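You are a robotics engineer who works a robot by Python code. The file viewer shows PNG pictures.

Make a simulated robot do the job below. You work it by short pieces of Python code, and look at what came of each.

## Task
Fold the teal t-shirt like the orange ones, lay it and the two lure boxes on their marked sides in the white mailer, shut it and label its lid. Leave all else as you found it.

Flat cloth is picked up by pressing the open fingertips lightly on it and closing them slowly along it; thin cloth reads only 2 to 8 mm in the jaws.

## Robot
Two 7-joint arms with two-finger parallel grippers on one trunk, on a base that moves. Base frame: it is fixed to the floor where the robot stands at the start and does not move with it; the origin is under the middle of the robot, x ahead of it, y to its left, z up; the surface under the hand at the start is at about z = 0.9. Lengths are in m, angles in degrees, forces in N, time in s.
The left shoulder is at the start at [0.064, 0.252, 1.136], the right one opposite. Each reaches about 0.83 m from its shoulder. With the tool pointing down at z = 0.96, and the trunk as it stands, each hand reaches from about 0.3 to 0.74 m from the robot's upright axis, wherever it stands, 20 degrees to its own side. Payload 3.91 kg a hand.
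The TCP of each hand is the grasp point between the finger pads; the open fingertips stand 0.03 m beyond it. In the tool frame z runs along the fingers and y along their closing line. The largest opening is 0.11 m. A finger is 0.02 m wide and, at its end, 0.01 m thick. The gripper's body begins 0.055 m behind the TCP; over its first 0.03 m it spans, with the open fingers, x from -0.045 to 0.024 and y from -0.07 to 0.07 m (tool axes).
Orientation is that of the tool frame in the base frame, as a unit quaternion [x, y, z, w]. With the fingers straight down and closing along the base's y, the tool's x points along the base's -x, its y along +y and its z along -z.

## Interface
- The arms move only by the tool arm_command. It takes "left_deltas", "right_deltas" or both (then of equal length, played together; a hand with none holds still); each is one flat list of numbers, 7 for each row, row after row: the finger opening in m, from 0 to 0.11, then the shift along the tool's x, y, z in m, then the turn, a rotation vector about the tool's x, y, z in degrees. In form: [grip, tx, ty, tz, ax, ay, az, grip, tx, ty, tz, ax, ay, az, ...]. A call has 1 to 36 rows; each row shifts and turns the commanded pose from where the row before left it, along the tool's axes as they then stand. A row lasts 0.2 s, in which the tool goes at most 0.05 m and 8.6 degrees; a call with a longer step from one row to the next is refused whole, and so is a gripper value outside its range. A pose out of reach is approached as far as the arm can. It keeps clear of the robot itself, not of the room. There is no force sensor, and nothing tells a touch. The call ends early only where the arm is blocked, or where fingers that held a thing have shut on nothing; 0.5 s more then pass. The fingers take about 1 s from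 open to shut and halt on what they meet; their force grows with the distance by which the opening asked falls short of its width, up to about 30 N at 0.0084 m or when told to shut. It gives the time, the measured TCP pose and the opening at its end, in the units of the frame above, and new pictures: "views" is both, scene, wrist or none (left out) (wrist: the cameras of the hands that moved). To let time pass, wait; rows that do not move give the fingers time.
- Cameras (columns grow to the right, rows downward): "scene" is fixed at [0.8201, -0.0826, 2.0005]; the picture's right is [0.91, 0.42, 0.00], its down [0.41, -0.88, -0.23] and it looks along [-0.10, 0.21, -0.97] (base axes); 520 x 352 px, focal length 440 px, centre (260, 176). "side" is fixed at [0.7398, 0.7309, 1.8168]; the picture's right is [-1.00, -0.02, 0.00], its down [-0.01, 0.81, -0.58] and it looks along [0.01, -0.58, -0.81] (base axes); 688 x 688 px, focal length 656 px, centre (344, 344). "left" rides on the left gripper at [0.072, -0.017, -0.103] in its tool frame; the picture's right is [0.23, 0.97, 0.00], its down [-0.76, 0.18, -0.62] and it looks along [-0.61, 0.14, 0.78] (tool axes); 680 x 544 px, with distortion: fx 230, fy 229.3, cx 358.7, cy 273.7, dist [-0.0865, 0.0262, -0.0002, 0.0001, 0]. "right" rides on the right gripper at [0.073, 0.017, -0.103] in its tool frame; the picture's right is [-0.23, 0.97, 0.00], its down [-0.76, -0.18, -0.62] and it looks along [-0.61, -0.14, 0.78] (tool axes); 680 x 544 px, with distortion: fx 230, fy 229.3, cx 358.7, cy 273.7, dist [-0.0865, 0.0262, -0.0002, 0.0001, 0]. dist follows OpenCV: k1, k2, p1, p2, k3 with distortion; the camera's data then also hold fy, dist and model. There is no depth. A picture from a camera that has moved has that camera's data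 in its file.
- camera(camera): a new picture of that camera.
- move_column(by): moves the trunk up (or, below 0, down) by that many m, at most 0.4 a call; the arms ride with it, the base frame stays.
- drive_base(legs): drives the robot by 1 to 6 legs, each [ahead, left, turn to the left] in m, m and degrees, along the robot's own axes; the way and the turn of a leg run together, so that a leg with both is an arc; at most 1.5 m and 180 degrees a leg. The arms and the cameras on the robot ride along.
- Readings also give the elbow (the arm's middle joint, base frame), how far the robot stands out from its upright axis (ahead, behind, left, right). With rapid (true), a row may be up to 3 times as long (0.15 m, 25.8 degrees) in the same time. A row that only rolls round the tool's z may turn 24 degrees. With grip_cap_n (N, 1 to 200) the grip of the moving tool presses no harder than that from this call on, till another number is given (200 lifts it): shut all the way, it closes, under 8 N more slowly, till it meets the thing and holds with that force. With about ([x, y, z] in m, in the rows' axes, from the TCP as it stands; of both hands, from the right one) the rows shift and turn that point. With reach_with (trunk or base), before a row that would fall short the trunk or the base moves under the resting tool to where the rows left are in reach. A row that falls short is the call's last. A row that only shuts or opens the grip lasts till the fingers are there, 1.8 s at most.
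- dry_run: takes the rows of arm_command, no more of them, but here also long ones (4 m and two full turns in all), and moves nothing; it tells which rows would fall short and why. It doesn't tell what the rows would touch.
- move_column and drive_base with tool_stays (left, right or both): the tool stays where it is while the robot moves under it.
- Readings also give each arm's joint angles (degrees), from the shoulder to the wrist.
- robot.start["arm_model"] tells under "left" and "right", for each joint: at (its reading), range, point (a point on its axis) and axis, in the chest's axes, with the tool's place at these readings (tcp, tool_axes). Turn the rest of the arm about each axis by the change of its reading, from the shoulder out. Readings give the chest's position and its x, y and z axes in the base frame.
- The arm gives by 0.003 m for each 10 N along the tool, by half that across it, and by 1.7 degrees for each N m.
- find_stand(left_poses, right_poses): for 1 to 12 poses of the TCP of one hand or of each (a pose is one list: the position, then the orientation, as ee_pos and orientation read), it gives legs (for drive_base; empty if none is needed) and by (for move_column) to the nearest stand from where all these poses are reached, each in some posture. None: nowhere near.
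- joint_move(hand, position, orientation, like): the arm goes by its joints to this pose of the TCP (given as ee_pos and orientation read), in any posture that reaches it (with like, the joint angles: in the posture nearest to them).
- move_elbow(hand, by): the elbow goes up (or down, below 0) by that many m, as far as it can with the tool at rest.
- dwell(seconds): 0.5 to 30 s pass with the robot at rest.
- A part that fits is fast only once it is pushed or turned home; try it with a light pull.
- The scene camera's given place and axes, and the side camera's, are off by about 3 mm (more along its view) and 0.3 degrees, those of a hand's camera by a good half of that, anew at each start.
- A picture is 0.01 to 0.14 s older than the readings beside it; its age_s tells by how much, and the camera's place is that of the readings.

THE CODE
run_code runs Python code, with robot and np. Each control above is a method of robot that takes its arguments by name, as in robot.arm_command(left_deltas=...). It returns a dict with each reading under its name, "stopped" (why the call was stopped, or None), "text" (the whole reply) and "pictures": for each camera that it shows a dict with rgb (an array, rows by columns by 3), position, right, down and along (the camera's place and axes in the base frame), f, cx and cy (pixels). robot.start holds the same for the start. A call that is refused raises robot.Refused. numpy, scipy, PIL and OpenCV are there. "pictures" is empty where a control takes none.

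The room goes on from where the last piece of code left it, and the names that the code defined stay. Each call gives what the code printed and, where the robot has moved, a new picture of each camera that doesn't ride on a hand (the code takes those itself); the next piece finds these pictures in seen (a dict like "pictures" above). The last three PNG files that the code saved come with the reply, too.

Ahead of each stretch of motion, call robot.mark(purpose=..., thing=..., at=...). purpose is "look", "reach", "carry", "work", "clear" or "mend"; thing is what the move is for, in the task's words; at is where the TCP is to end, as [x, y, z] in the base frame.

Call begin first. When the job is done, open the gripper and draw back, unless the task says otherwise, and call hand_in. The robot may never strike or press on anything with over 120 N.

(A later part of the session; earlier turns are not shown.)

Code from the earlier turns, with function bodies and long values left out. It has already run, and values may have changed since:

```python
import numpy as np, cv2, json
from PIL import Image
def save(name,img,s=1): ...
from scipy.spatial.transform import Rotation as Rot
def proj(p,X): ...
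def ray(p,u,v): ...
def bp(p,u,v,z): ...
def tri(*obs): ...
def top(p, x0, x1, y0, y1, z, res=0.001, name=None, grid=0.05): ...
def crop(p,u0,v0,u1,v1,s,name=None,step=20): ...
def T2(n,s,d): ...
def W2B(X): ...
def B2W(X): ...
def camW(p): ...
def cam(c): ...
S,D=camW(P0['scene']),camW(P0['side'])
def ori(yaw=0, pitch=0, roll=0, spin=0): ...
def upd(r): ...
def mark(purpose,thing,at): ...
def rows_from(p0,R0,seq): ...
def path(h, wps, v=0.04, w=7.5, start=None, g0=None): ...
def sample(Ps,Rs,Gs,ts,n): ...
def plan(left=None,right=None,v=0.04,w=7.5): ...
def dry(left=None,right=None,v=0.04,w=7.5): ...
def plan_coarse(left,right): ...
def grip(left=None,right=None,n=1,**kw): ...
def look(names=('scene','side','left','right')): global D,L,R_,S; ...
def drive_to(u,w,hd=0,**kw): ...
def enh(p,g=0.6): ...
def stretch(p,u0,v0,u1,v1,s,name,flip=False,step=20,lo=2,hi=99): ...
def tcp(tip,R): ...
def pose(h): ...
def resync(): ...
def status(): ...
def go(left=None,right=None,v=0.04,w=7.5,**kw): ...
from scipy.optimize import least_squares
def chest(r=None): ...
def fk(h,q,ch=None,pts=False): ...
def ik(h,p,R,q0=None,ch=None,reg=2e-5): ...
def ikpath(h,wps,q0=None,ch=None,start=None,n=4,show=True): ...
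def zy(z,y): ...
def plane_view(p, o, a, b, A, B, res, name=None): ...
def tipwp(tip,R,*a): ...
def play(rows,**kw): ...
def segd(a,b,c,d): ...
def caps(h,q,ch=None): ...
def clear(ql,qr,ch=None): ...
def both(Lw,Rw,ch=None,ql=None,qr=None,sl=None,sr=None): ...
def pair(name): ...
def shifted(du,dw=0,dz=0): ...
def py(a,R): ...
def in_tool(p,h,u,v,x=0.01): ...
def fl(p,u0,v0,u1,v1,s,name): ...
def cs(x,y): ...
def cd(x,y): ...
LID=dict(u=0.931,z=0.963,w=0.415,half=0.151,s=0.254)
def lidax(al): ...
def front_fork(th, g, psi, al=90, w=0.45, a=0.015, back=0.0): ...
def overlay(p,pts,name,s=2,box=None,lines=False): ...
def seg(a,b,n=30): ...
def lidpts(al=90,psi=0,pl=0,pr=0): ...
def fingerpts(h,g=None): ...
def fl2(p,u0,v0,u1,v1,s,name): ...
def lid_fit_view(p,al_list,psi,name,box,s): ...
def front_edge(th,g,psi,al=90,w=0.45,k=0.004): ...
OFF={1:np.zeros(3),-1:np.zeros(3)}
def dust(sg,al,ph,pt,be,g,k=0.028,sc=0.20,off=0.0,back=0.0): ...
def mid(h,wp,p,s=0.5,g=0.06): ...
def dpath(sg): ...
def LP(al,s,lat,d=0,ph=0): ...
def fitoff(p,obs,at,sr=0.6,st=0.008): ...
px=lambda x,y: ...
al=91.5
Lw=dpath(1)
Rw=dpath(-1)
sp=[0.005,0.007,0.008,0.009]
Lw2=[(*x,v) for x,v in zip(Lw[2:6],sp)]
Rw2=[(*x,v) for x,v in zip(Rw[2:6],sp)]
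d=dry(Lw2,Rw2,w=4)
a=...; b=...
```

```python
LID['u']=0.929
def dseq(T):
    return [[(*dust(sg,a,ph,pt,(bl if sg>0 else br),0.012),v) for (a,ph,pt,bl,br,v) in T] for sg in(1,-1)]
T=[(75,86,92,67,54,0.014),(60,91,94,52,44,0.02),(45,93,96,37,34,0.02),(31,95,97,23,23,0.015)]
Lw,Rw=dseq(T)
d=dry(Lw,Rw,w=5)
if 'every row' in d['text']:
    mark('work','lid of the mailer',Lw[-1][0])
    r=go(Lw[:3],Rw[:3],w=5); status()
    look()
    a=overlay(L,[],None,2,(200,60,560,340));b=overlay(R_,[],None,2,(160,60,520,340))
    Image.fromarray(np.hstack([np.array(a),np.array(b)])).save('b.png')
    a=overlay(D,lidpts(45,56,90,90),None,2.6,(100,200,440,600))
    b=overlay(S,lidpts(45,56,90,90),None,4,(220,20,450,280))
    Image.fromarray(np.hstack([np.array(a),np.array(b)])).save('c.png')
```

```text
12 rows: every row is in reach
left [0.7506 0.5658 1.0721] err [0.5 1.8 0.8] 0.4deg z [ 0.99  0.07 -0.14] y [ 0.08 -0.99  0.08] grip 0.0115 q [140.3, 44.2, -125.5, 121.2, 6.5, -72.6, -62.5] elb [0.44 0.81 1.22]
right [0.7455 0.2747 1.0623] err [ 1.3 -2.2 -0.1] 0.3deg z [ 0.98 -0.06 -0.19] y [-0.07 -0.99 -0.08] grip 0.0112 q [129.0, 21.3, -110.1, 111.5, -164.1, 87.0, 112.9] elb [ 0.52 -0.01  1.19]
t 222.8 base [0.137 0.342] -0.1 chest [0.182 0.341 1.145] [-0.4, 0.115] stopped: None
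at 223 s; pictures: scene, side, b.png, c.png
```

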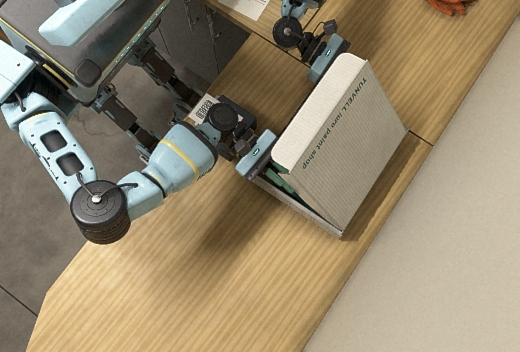

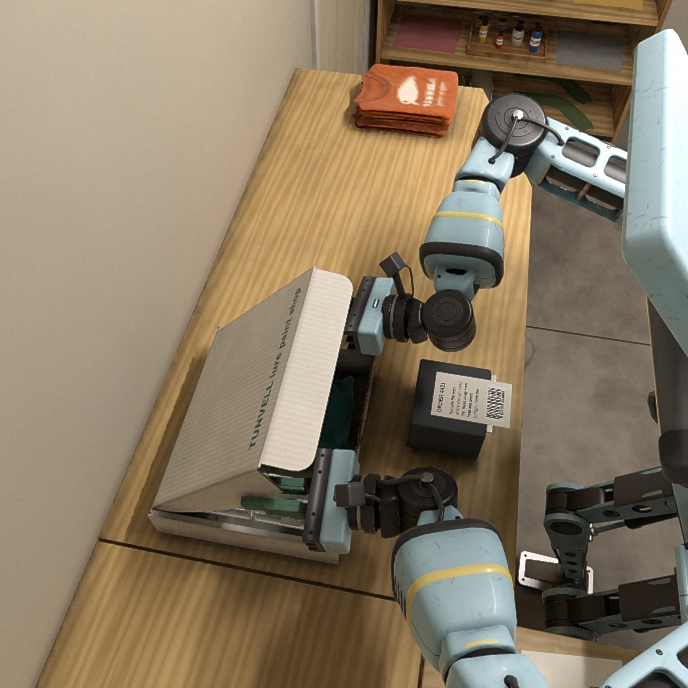

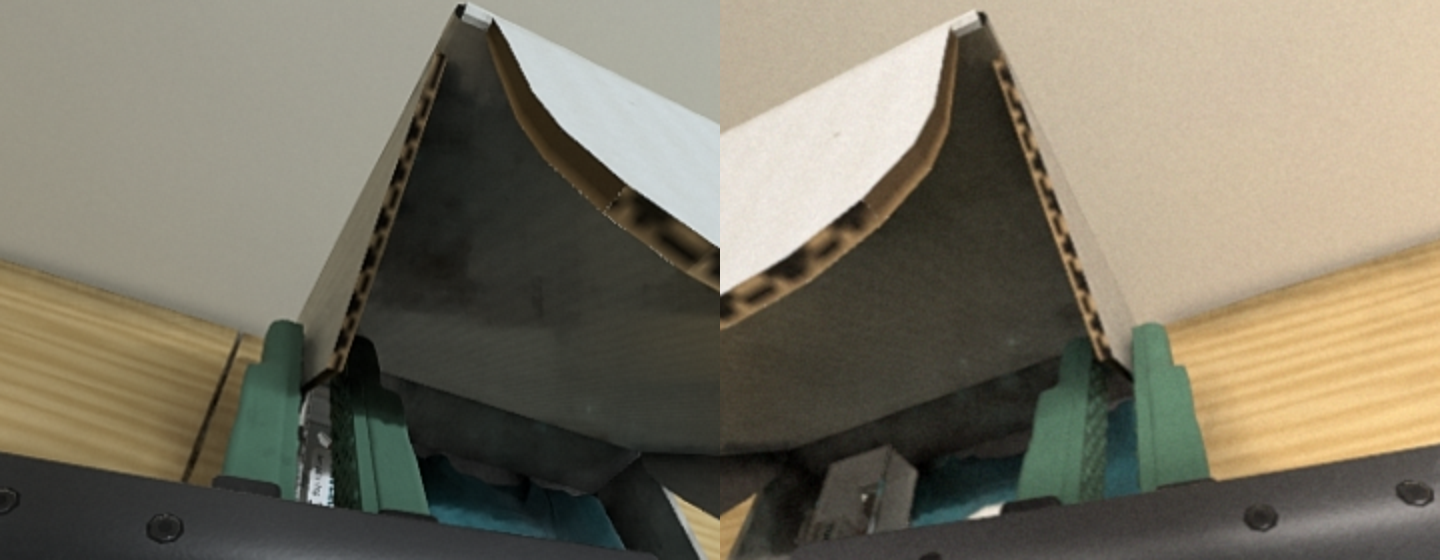

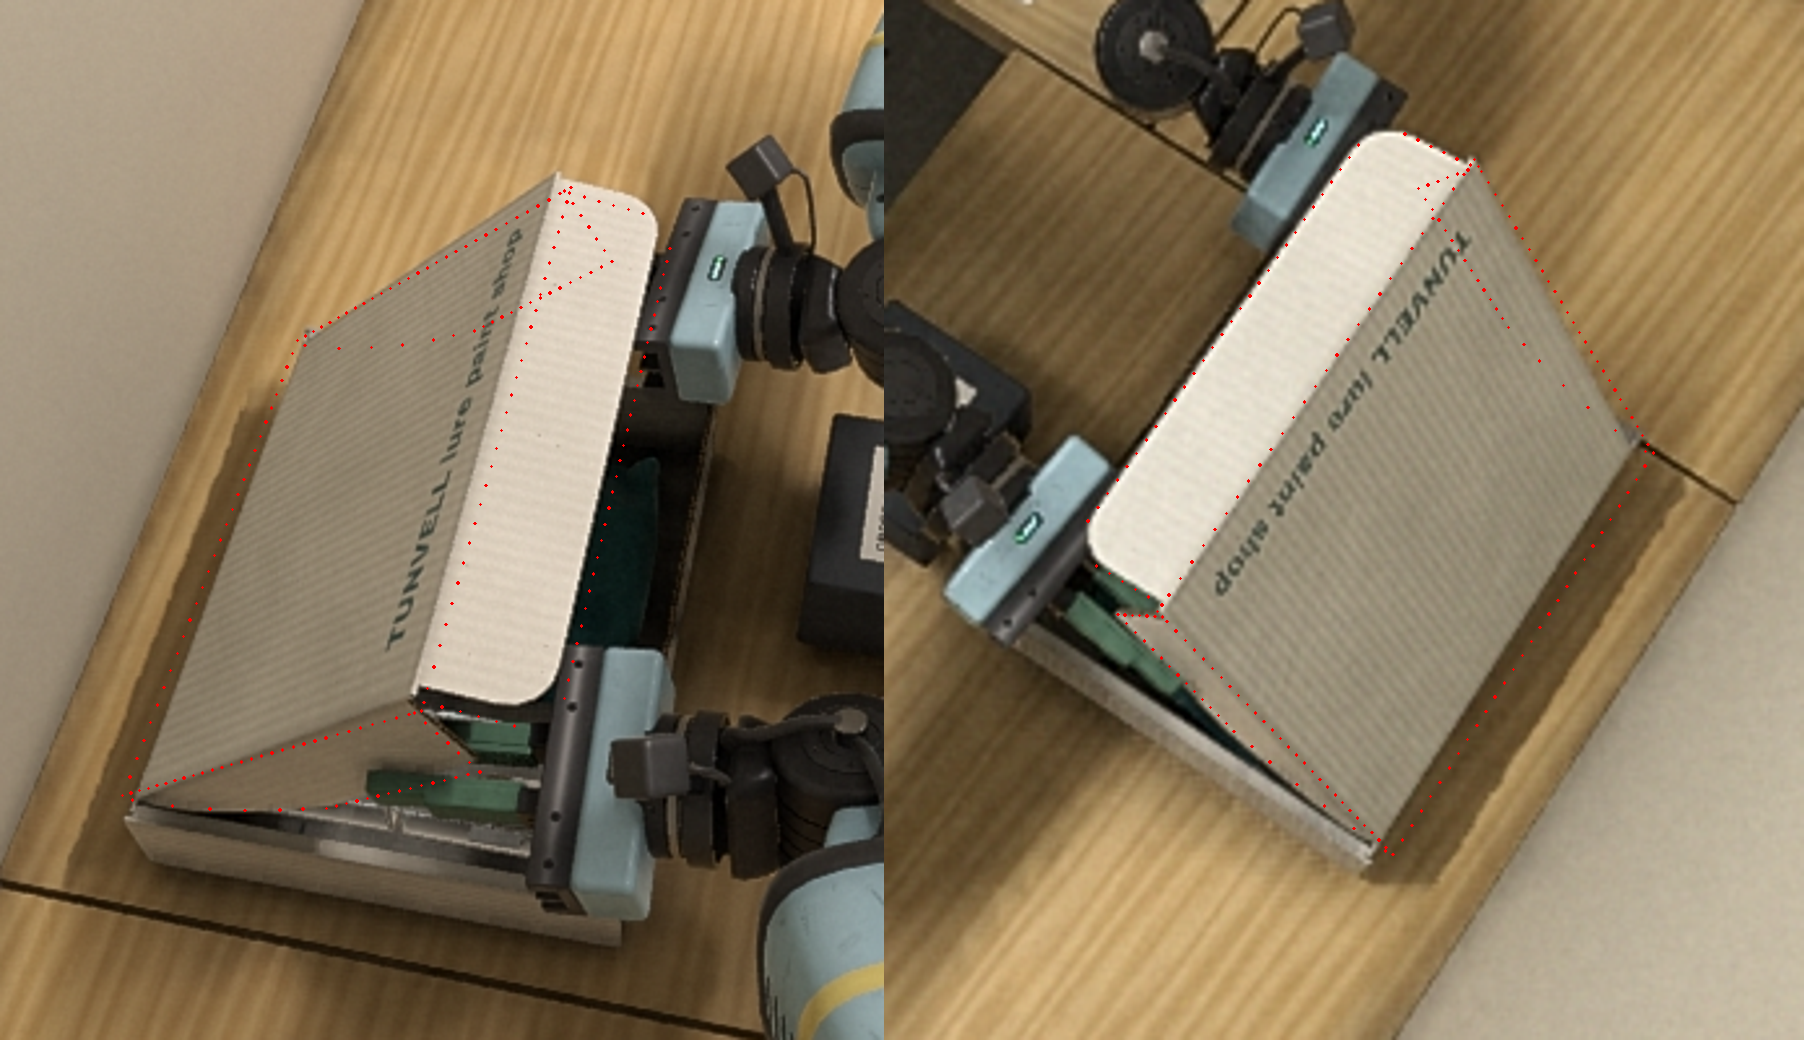

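```python
LID['u']=0.927
Lw,Rw=dseq([(37,94,96,29,28,0.015),(29,94,96,21,21,0.015)])
d=dry(Lw,Rw,w=5)
if 'every row' in d['text']:
    r=go(Lw,Rw,w=5); status()
    look()
    a=overlay(L,[],None,2,(160,0,560,340));b=overlay(R_,[],None,2,(160,0,560,340))
    Image.fromarray(np.hstack([np.array(a),np.array(b)])).save('b.png')
    a=overlay(D,lidpts(31,56,90,90),None,2.6,(120,230,540,600))
    b=overlay(S,lidpts(31,56,90,90),None,3.7,(220,20,450,280))
    save('c.png',np.hstack([np.array(a)[:960],np.array(b)[:960]]),1)
```

```text
4 rows: every row is in reach
left [0.7271 0.5631 1.0178] err [ 0.3 -0.   0.1] 0.3deg z [ 0.99  0.04 -0.14] y [ 0.05 -0.99  0.1 ] grip 0.011 q [130.7, 46.4, -124.5, 124.2, -3.6, -76.1, -60.1] elb [0.44 0.82 1.18]
right [0.7217 0.2765 1.0088] err [ 1.  -1.4  0.1] 0.3deg z [ 0.99 -0.03 -0.14] y [-0.05 -0.99 -0.09] grip 0.0109 q [137.7, 11.1, -131.1, 114.3, -163.8, 88.4, 136.8] elb [0.52 0.05 1.24]
t 224.2 base [0.137 0.342] -0.1 chest [0.182 0.341 1.145] [-0.4, 0.115] stopped: None
at 224 s; pictures: scene, side, b.png, c.png
```

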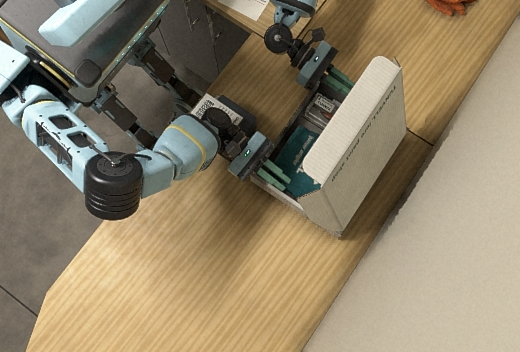

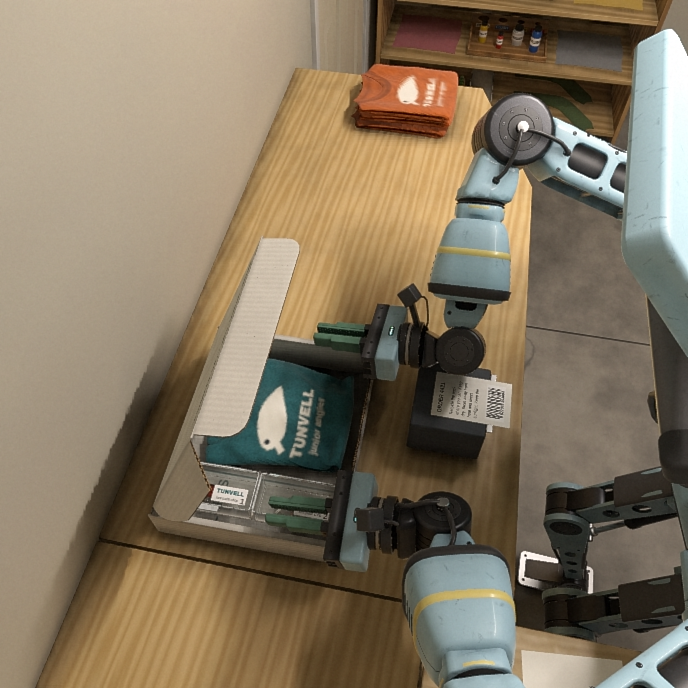

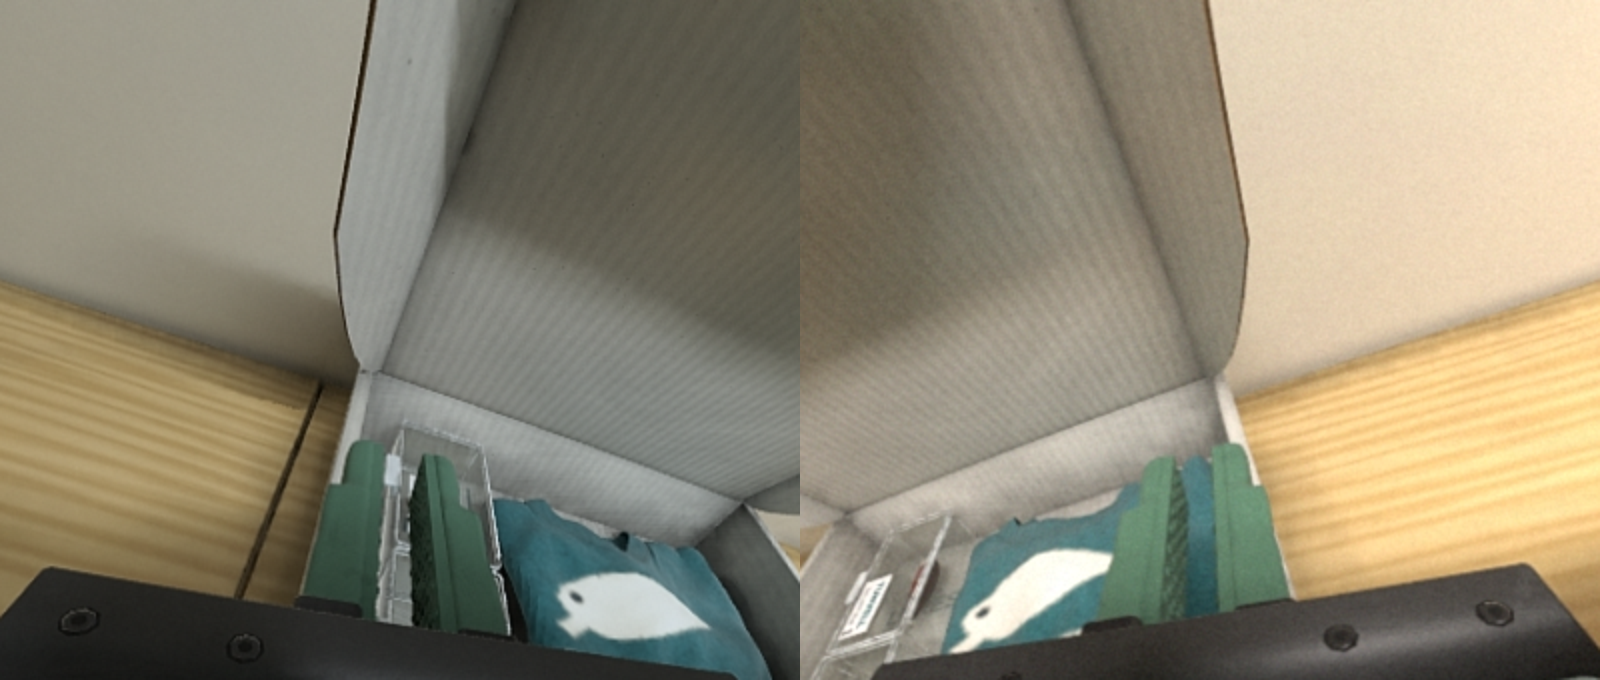

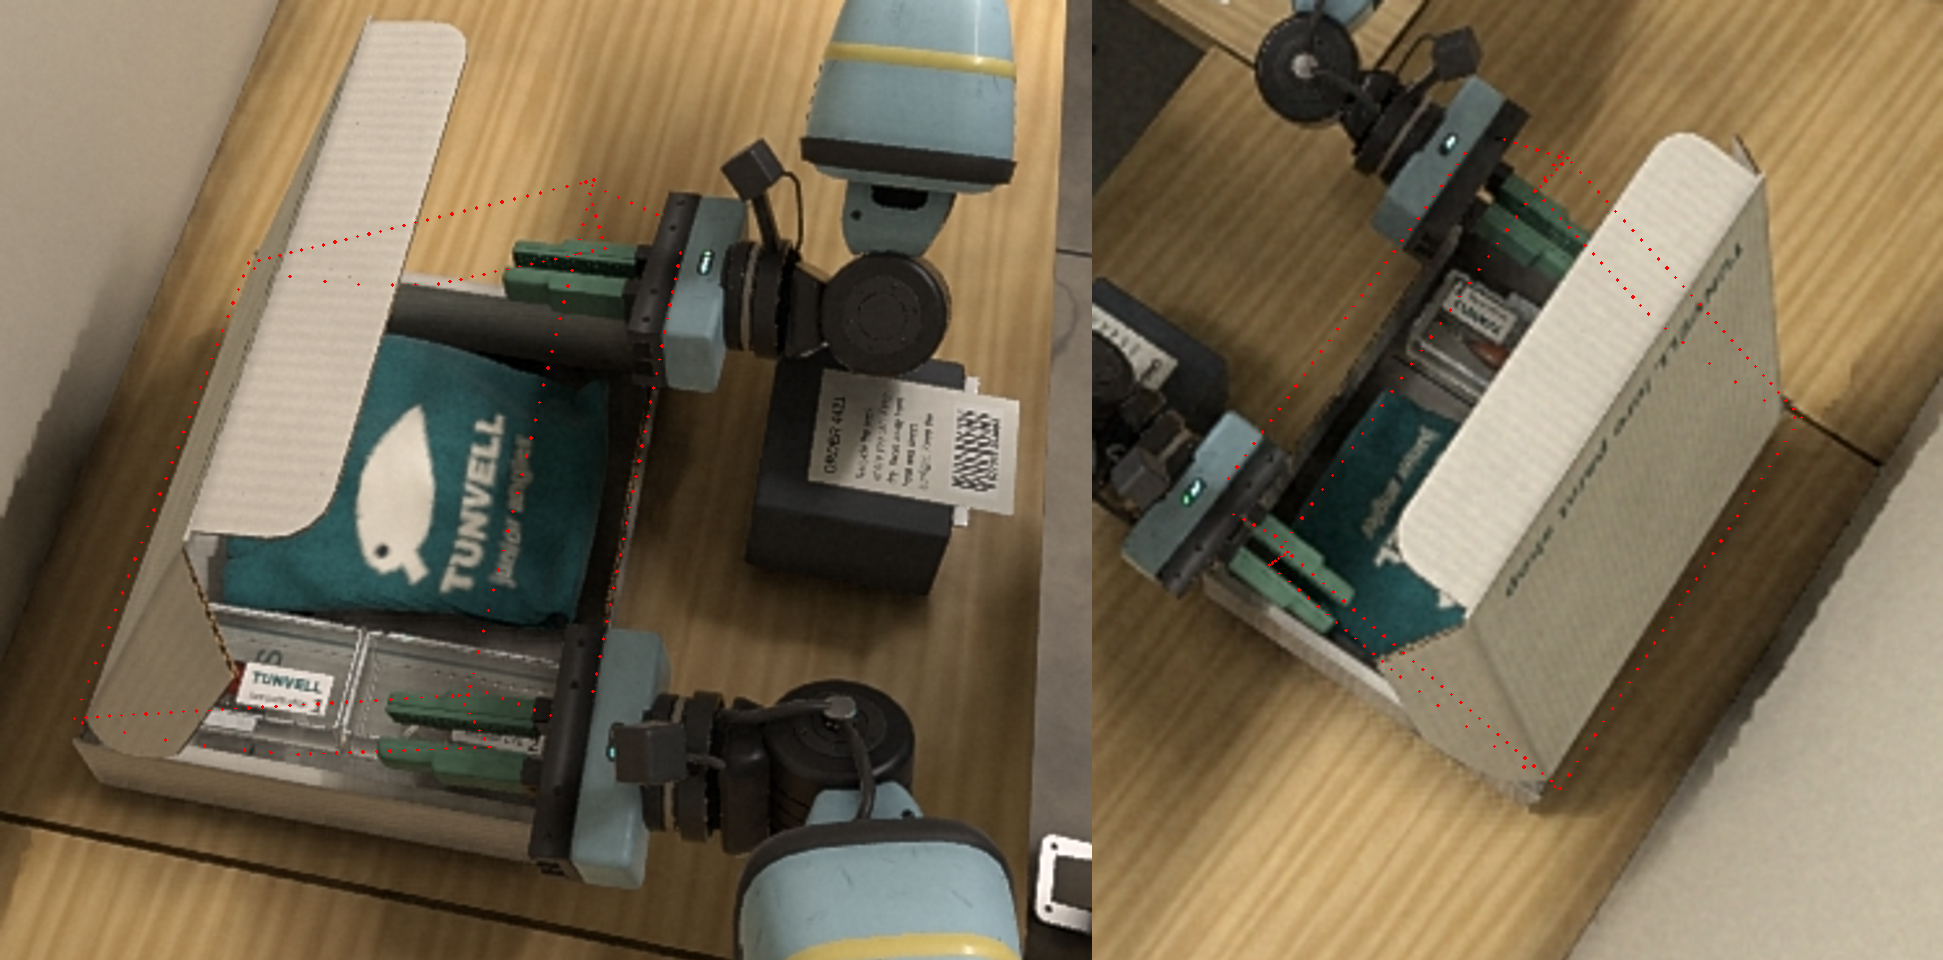

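```python
sd=lambda x,y:(120+x/2.6-0.5,230+y/2.6-0.5); sc_=lambda x,y:(220+(x-1092)/3.7-0.5,20+y/3.7-0.5)
def boxT(x,P): # x: du,dw,yaw(deg)
    c=np.array([0.80,0.415,0]); return Rot.from_euler('z',x[2],degrees=True).apply(P-c)+c+[x[0],x[1],0]
LID['u']=0.931
# fixed-camera offsets from the start state (side: lid seen 4 mm to the right of the hands' frame)
def f(x):
    du,dw,yaw,al,pl,pr=x; T=lambda P:boxT([du,dw,yaw],P)
    oD=np.array([0,-0.003,0]); oS=np.array([-0.005,-0.001,0])
    o=[(D,LP(al,0.256,0.153),sd(186,543),oD),(D,LP(al,0.229,0.151,0.055,pl),sd(238,676),oD),(D,LP(al,0.256,-0.153),sd(368,17),oD),
       (S,LP(al,0.256,-0.153),sc_(1467,617),oS),(S,LP(al,0.229,-0.151,0.055,pr),sc_(1382,660),oS),(S,LP(al,0.256,0.153),sc_(1763,175),oS),(S,LP(al,0.229,0.151,0.055,pl),sc_(1737,137),oS),
       (D,np.array([0.933,0.578,0.964]),sd(74,740),oD),(S,np.array([0.933,0.253,0.964]),sc_(1543,792),oS)]
    return np.concatenate([proj(p,T(P)+o_)[0]-np.array(u) for p,P,u,o_ in o])
s=least_squares(f,[0,0,0,66,50,50],x_scale=[.001,.001,1,1,1,1]); print(s.x.round(4),s.fun.round(1))
du,dw,yaw,al,pl,pr=s.x
LID['u']=0.931+du; LID['w']=0.415+dw
a=overlay(L,lidpts(al,56,pl,pr),None,2,(160,0,560,340));b=overlay(R_,lidpts(al,56,pl,pr),None,2,(160,0,560,340))
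Image.fromarray(np.hstack([np.array(a),np.array(b)])).save('b.png')
a=overlay(D,lidpts(al,56,pl,pr),None,2.6,(120,230,540,600))
b=overlay(S,lidpts(al,56,pl,pr),None,3.7,(220,20,450,280))
save('c.png',np.hstack([np.array(a)[:960],np.array(b)[:960]]),1)
fl2(L,310,130,400,230,9,'a.png')
```

```text
[-6.20000e-03  2.00000e-04  7.96000e-01  6.64577e+01  4.80095e+01
  5.00618e+01] [-0.8  0.4  0.5 -0.1  1.1 -2.8 -0.3  1.4 -1.5  0.2  1.7 -3.8 -0.3 -3.2
 -1.1 -0.4  1.3  1.9]
at 224 s; pictures: b.png, c.png, a.png
```

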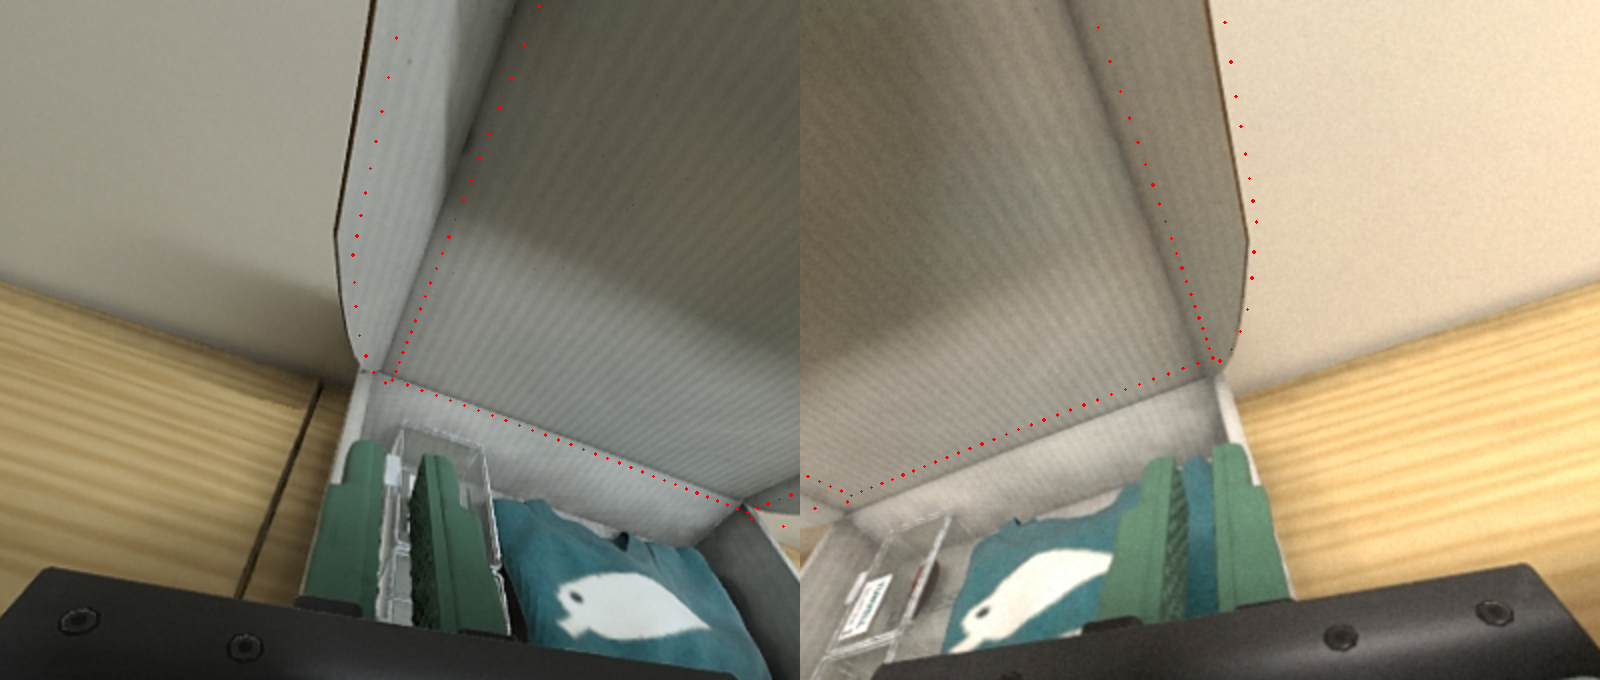

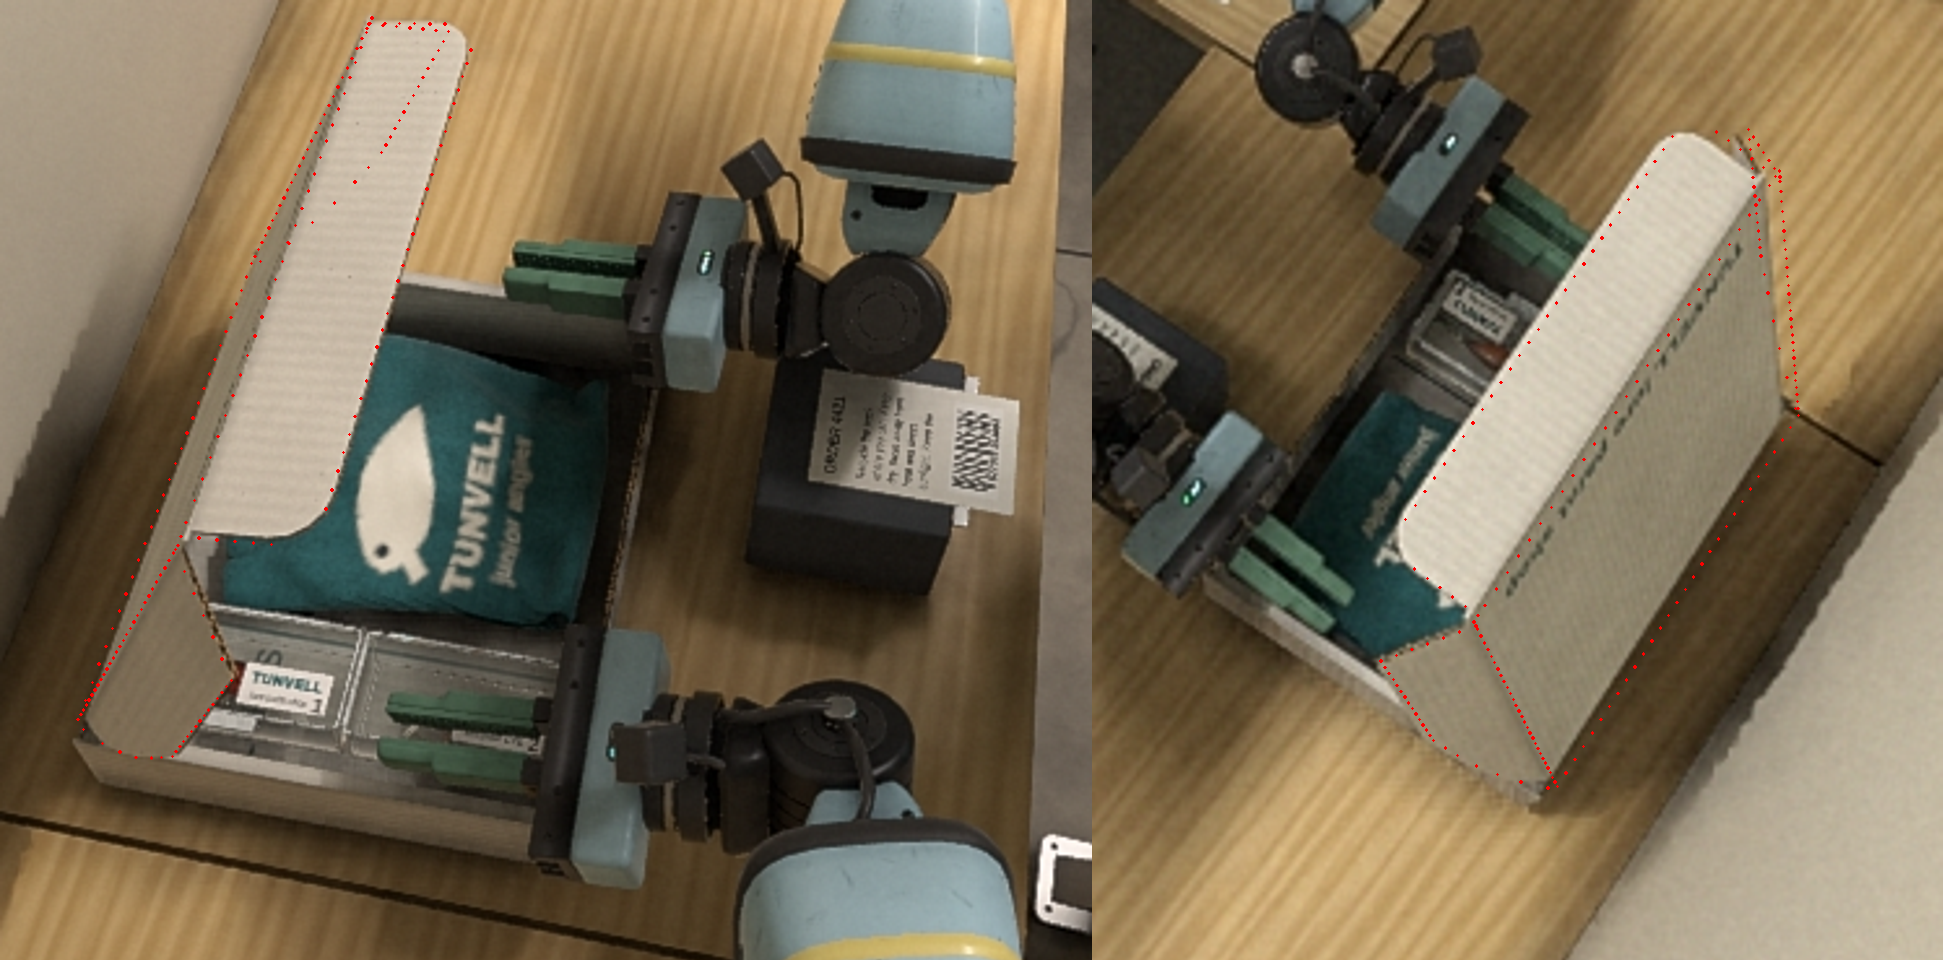

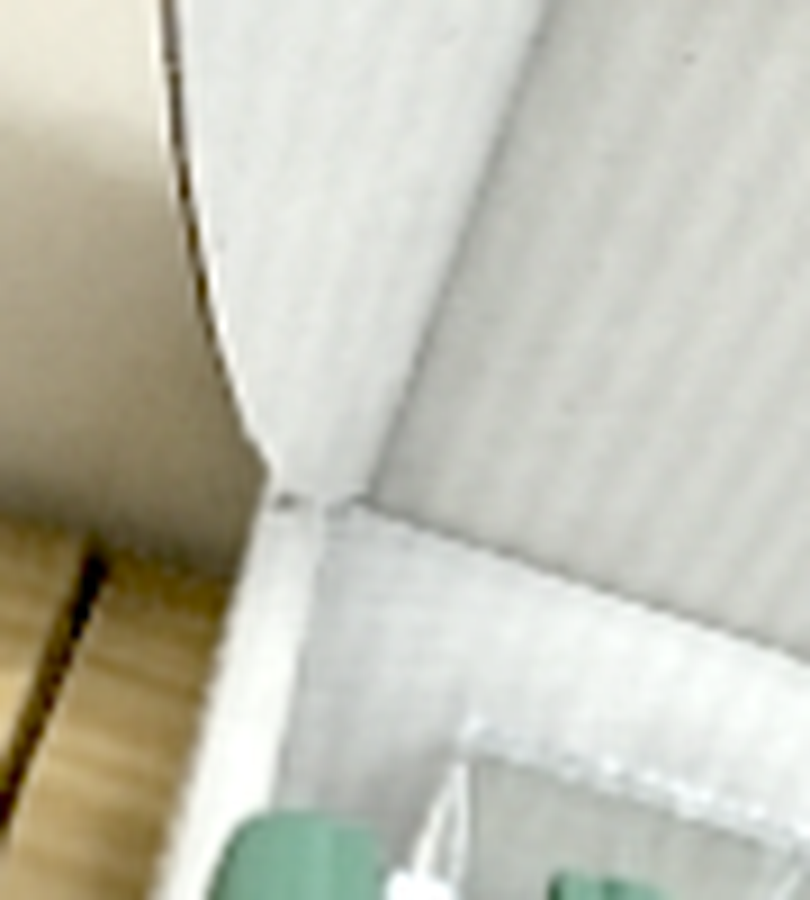

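```python
OFF[1]=np.array([0.002,0.0065,0.0045]); OFF[-1]=np.array([-0.001,0.004,-0.0055])
def pinch(sg,al,ph,g=0.0,out=0.0,be=24,k=0.04,sc=0.21):
    p,R,_=dust(sg,al,ph,ph,be,0.001,k=k,sc=sc); es,n=lidax(al)
    f=np.array([0,1.,0])*sg*np.cos(np.radians(ph))+n*np.sin(np.radians(ph))
    return (p+out*f,R,g)
def ppath(sg,ph0): return [pinch(sg,48,76,0.025,0.012),pinch(sg,66.5,ph0,0.032,0.034),pinch(sg,66.5,ph0,0.028),pinch(sg,71,62),pinch(sg,73,80),pinch(sg,68,92),pinch(sg,50,94),pinch(sg,30,94)]
Lw=ppath(1,48);Rw=ppath(-1,50)
both(Lw,Rw); d=dry(Lw,Rw,w=6)
if 'every row' in d['text']:
    mark('mend','side flaps of the mailer lid',Lw[2][0])
    r=go(Lw[:2],Rw[:2],v=0.03,w=7); status()
    look()
    sh=lambda pts,o:[np.array(x)+o for x in pts]
    a=overlay(L,sh(lidpts(66.5,56,48,50),OFF[1]),None,2,(160,0,560,340));b=overlay(R_,sh(lidpts(66.5,56,48,50),OFF[-1]),None,2,(160,0,560,340))
    Image.fromarray(np.hstack([np.array(a),np.array(b)])).save('b.png')
```

```text
left [0.747 0.589 1.077] [ 143.   55. -118.  119.   31.  -51. -104.] err 0.000 0.0 elb [0.4  0.85 1.22]
right [0.744 0.252 1.067] [ 150.   23. -127.  114. -146.   60.  102.] err 0.000 0.0 elb [ 0.47 -0.02  1.29]
   clearance 0.157
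left [0.789 0.63  1.128] [ 155.   50. -123.   96.   90.  -43. -172.] err 0.009 5.8 elb [0.39 0.83 1.27]
right [0.785 0.213 1.117] [ 153.   31. -122.   94.  -90.   42.   24.] err 0.000 0.0 elb [ 0.45 -0.06  1.3 ]
   clearance 0.278
left [0.813 0.607 1.138] [ 151.   46. -118.   91.   90.  -45. -172.] err 0.009 6.0 elb [0.42 0.81 1.26]
right [0.809 0.235 1.127] [ 151.   25. -121.   86.  -86.   42.   20.] err 0.000 0.0 elb [ 0.47 -0.03  1.3 ]
   clearance 0.233
left [0.819 0.597 1.144] [ 142.   43. -103.   82.   91.  -58. -168.] err 0.006 4.1 elb [0.44 0.8  1.24]
right [0.816 0.243 1.134] [ 151.   21. -120.   80.  -84.   48.   31.] err 0.000 0.0 elb [ 0.47 -0.01  1.3 ]
   clearance 0.201
left [0.82  0.582 1.146] [ 143.   39. -104.   83.   84.  -63. -143.] err 0.000 0.0 elb [0.45 0.78 1.25]
right [0.817 0.258 1.136] [ 151.   15. -120.   78.  -87.   54.   53.] err 0.000 0.0 elb [0.48 0.03 1.31]
   clearance 0.138
left [0.804 0.572 1.136] [ 143.   40. -105.   92.   71.  -64. -119.] err 0.000 0.0 elb [0.45 0.79 1.25]
right [0.801 0.269 1.126] [ 153.   14. -121.   85.  -99.   57.   78.] err 0.000 0.0 elb [0.48 0.03 1.32]
   clearance 0.101
left [0.759 0.57  1.09 ] [ 139.   49. -110.  116.   36.  -64.  -89.] err 0.000 0.0 elb [0.43 0.82 1.22]
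right [0.756 0.271 1.08 ] [ 152.   15. -127.  107. -135.   64.  117.] err 0.000 0.0 elb [0.48 0.03 1.31]
   clearance 0.095
left [0.727 0.57  1.025] [ 127.   50. -120.  124.   -7.  -75.  -65.] err 0.000 0.0 elb [0.43 0.83 1.16]
right [0.724 0.271 1.015] [ 141.    9. -136.  115. -164.   88.  140.] err 0.000 0.0 elb [0.51 0.06 1.25]
   clearance 0.095
25 rows: left hand would fall short: row 10 (row 10: joint 7 at its end (1 is at the shoulder); short by 0.016 m and 6.0 degrees; another posture of the arm reaches the last pose; with reach_with the robot looks for a place from which the rows are in reach)
at 224 s; pictures: scene, side
```

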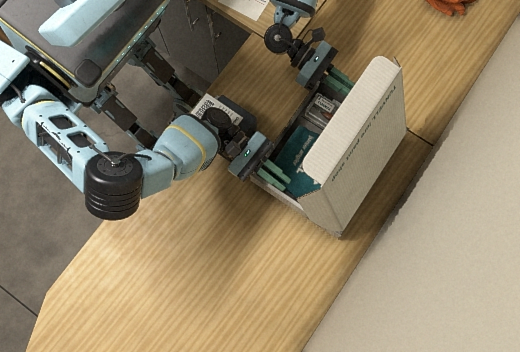

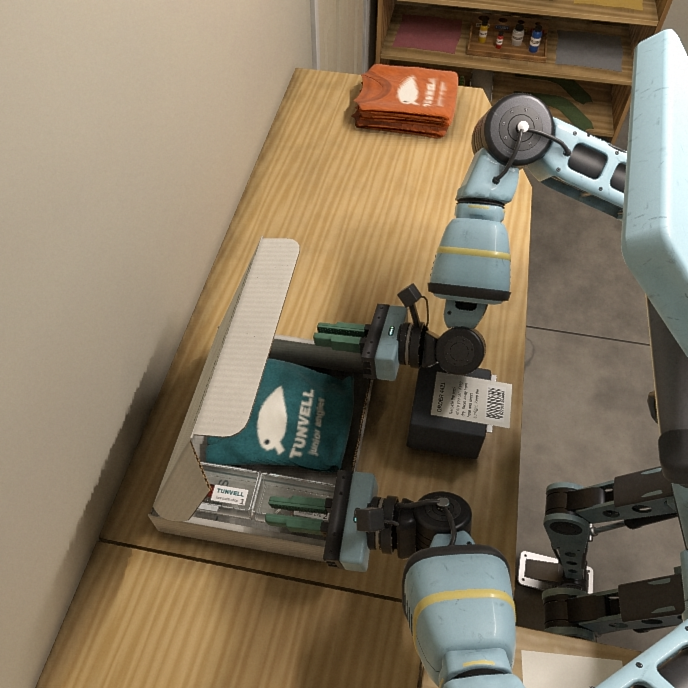

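```python
def fork(sg,al,ph,pt,g,off,out=0.0):
    p,R,_=dust(sg,al,ph,pt,24,g,k=0.04,sc=0.21,off=off); es,n=lidax(al)
    f=np.array([0,1.,0])*sg*np.cos(np.radians(pt))+n*np.sin(np.radians(pt))
    return (p+out*f,R,g)
def ppath(sg,ph0): return [pinch(sg,48,80,0.025,0.012),fork(sg,66.5,ph0,68,0.034,0.011,0.034),fork(sg,66.5,ph0,68,0.034,0.011),fork(sg,67,ph0+2,68,0.014,0),pinch(sg,72,72),pinch(sg,73,82),pinch(sg,68,92),pinch(sg,50,94),pinch(sg,30,94)]
Lw=ppath(1,48);Rw=ppath(-1,50)
both(Lw,Rw); d=dry(Lw,Rw,w=6)
if 'every row' in d['text']:
    mark('mend','side flaps of the mailer lid',Lw[2][0])
    r=go(Lw[:2],Rw[:2],v=0.03,w=7); status()
    look()
    sh=lambda pts,o:[np.array(x)+o for x in pts]
    a=overlay(L,sh(lidpts(66.5,56,48,50),OFF[1]),None,2,(160,0,560,340));b=overlay(R_,sh(lidpts(66.5,56,48,50),OFF[-1]),None,2,(160,0,560,340))
    Image.fromarray(np.hstack([np.array(a),np.array(b)])).save('b.png')
```

```text
left [0.746 0.585 1.076] [ 143.   54. -118.  120.   31.  -54.  -98.] err 0.000 0.0 elb [0.4  0.85 1.22]
right [0.743 0.256 1.066] [ 149.   22. -126.  114. -145.   63.  106.] err 0.000 0.0 elb [ 0.48 -0.01  1.29]
   clearance 0.142
left [0.783 0.616 1.125] [ 148.   51. -113.   98.   81.  -51. -151.] err 0.000 0.0 elb [0.4  0.83 1.25]
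right [0.778 0.226 1.114] [ 153.   27. -121.   97. -102.   48.   55.] err 0.000 0.0 elb [ 0.46 -0.04  1.31]
   clearance 0.225
left [0.812 0.603 1.137] [ 147.   45. -112.   90.   84.  -51. -154.] err 0.000 0.0 elb [0.42 0.81 1.25]
right [0.807 0.239 1.127] [ 152.   23. -120.   88.  -97.   47.   49.] err 0.000 0.0 elb [ 0.47 -0.02  1.3 ]
   clearance 0.200
left [0.811 0.601 1.138] [ 147.   45. -112.   89.   85.  -51. -154.] err 0.000 0.0 elb [0.43 0.81 1.25]
right [0.807 0.241 1.127] [ 151.   23. -120.   87.  -96.   48.   48.] err 0.000 0.0 elb [ 0.47 -0.02  1.3 ]
   clearance 0.195
left [0.819 0.589 1.145] [ 147.   40. -111.   83.   90.  -56. -153.] err 0.000 0.0 elb [0.44 0.79 1.26]
right [0.816 0.251 1.135] [ 151.   19. -118.   80.  -88.   52.   44.] err 0.000 0.0 elb [0.48 0.01 1.3 ]
   clearance 0.165
left [0.82  0.581 1.146] [ 147.   37. -111.   83.   87.  -60. -140.] err 0.000 0.0 elb [0.45 0.77 1.27]
right [0.817 0.26  1.136] [ 150.   15. -118.   77.  -89.   56.   56.] err 0.000 0.0 elb [0.48 0.03 1.31]
   clearance 0.132
left [0.804 0.572 1.136] [ 148.   39. -112.   92.   75.  -60. -118.] err 0.000 0.0 elb [0.44 0.78 1.27]
right [0.801 0.269 1.126] [ 152.   15. -120.   85. -100.   58.   78.] err 0.000 0.0 elb [0.48 0.03 1.31]
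   clearance 0.101
left [0.759 0.57  1.09 ] [ 145.   47. -118.  116.   37.  -61.  -85.] err 0.000 0.0 elb [0.42 0.82 1.24]
right [0.756 0.271 1.08 ] [ 151.   16. -125.  107. -135.   65.  115.] err 0.000 0.0 elb [0.48 0.02 1.3 ]
   clearance 0.095
left [0.727 0.57  1.025] [ 133.   47. -127.  124.   -6.  -75.  -60.] err 0.000 0.0 elb [0.44 0.82 1.19]
right [0.724 0.271 1.015] [ 141.    9. -135.  115. -164.   88.  139.] err 0.000 0.0 elb [0.51 0.06 1.25]
   clearance 0.095
20 rows: every row is in reach
left [0.7835 0.6165 1.1241] err [ 0.9  0.3 -0.7] 0.1deg z [ 0.71 -0.15 -0.69] y [-0.34 -0.93 -0.15] grip 0.0341 q [149.8, 50.3, -115.0, 97.7, 81.6, -50.1, -150.6] elb [0.4  0.83 1.25]
right [0.7798 0.225  1.1138] err [ 1.3 -1.  -0.5] 0.4deg z [ 0.71  0.15 -0.69] y [ 0.34 -0.93  0.15] grip 0.0338 q [149.1, 29.4, -115.2, 96.9, -105.1, 52.4, 53.4] elb [ 0.46 -0.05  1.29]
t 226.9 base [0.137 0.342] -0.1 chest [0.183 0.342 1.144] [-0.4, 0.115] stopped: None
at 227 s; pictures: scene, side, b.png
```

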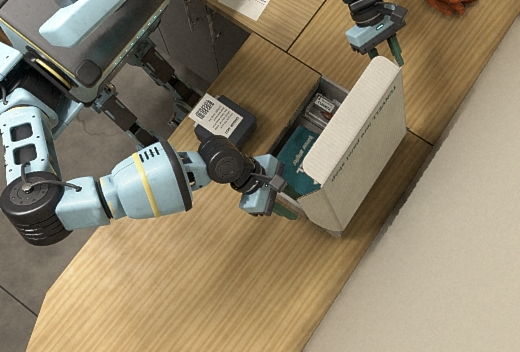

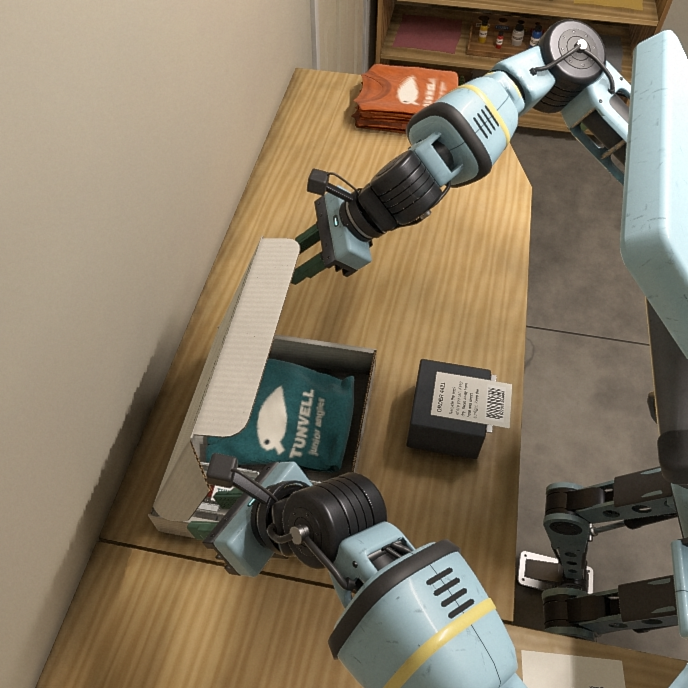

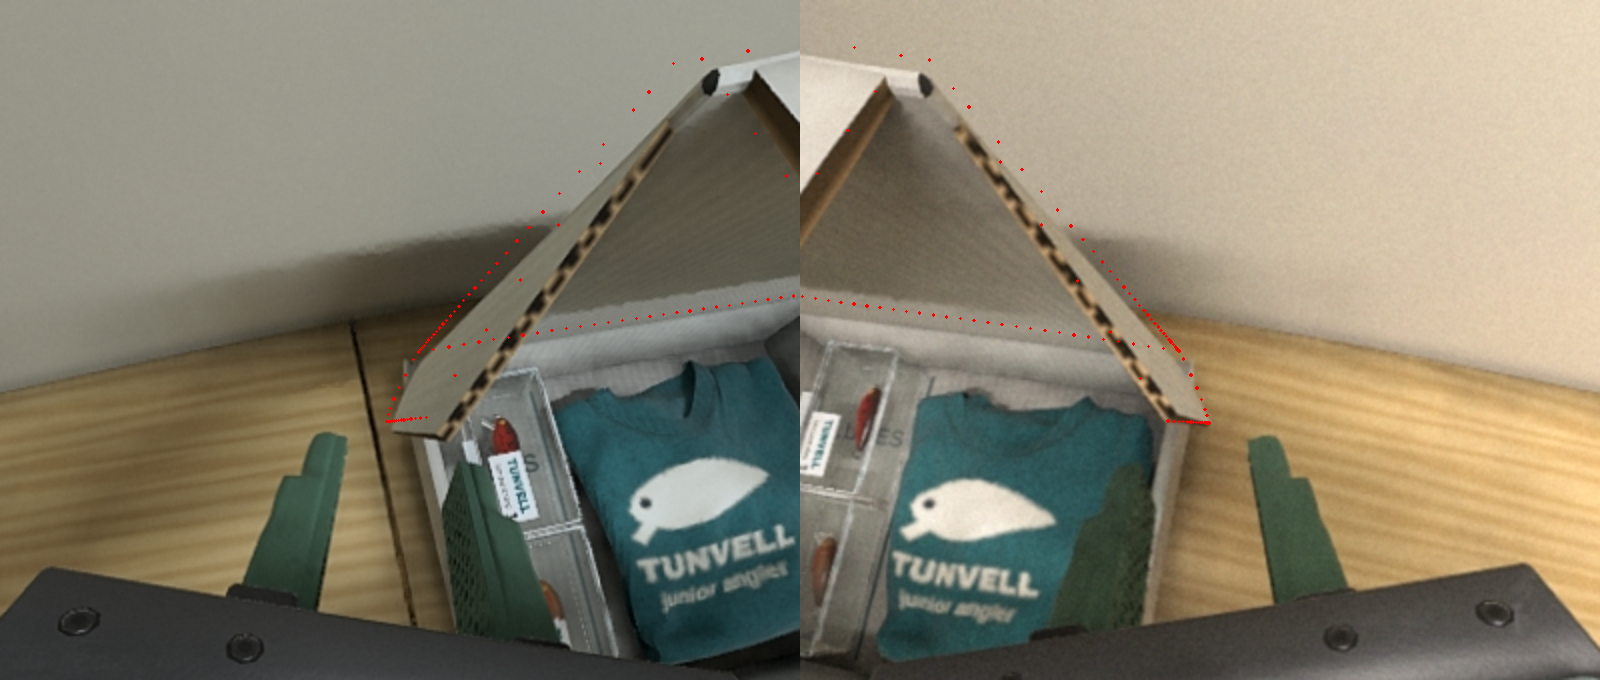

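```python
pl_=lambda x,y:(160+x/2-0.5,y/2-0.5); pr_=lambda x,y:(160+(x-800)/2-0.5,y/2-0.5)
al=66.5
oL=fitoff(L,[(LP(al,0.256,0.153),pl_(711,82)),(LP(al,0.229,0.151,0.055,48),pl_(444,438)),(LP(al,0.11,0.151,0.055,48),pl_(391,431)),(LP(al,0.002,0.162),pl_(404,361))],LP(al,0.2,0.18),sr=0.5)
oR=fitoff(R_,[(LP(al,0.256,-0.153),pr_(925,86)),(LP(al,0.229,-0.151,0.055,50),pr_(1172,418)),(LP(al,0.11,-0.151,0.055,50),pr_(1208,423)),(LP(al,0.002,-0.162),pr_(1191,364))],LP(al,0.2,-0.18),sr=0.5)
OFF[1]=(OFF[1]+2*oL)/3; OFF[-1]=(OFF[-1]+2*oR)/3; print(OFF)
Lw=ppath(1,48);Rw=ppath(-1,50)
if max(np.abs(oL).max(),np.abs(oR).max())<0.011:
    r=go([(*Lw[2],0.012)],[(*Rw[2],0.012)])
    look(['left','right'])
    a=overlay(L,[],None,2,(160,0,560,340));b=overlay(R_,[],None,2,(160,0,560,340))
    Image.fromarray(np.hstack([np.array(a),np.array(b)])).save('a.png')
    mark('work','side flaps of the mailer lid',Lw[6][0])
    l4=(Lw[4][0],Lw[4][1],0.012,0.005); r4=(Rw[4][0],Rw[4][1],0.012,0.005)
    r=go([(*Lw[3],0.001),l4],[(*Rw[3],0.001),r4],w=3)
    r=grip(0.0,0.0,grip_cap_n=25); r=robot.dwell(seconds=0.5); upd(r); status()
    look()
    a=overlay(L,[],None,2,(160,0,560,340));b=overlay(R_,[],None,2,(160,0,560,340))
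    Image.fromarray(np.hstack([np.array(a),np.array(b)])).save('b.png')
    a=overlay(D,lidpts(72,56,72,72),None,2.4,(100,190,500,590))
    b=overlay(S,lidpts(72,56,72,72),None,3.7,(220,20,450,280))
    save('c.png',np.hstack([np.array(a)[:960],np.array(b)[:960]]),1)
```

```text
off [-4.   3.9  6.4] rot [ 0.84 -0.12 -0.29] res [-0.6 -0.4  0.7  0.7  0.2  0.1  0.5 -0.4]
off [-1.1  6.6 -7.8] rot [-1.31  0.41  2.13] res [ 2.2 -1.4 -3.5  2.4  0.   1.4  0.6 -2.8]
{1: array([-0.0019872 ,  0.00474085,  0.00576942]), -1: array([-0.00106491,  0.00575329, -0.00705686])}
left [0.8151 0.5848 1.1448] err [ 0.2 -2.8 -1.1] 0.8deg z [ 0.65 -0.14 -0.75] y [-0.31 -0.95 -0.09] grip 0.0026 q [148.7, 39.9, -113.1, 84.4, 91.7, -54.9, -153.2] elb [0.44 0.79 1.27]
right [0.8169 0.2552 1.1328] err [ 1.   2.  -0.3] 1.0deg z [ 0.65  0.14 -0.75] y [ 0.31 -0.95  0.09] grip 0.0026 q [145.7, 20.4, -110.7, 79.2, -92.8, 56.9, 43.3] elb [ 0.49 -0.    1.28]
t 231.4 base [0.137 0.342] -0.1 chest [0.183 0.341 1.145] [-0.4, 0.115] stopped: None
at 231 s; pictures: scene, side, a.png, b.png, c.png
```

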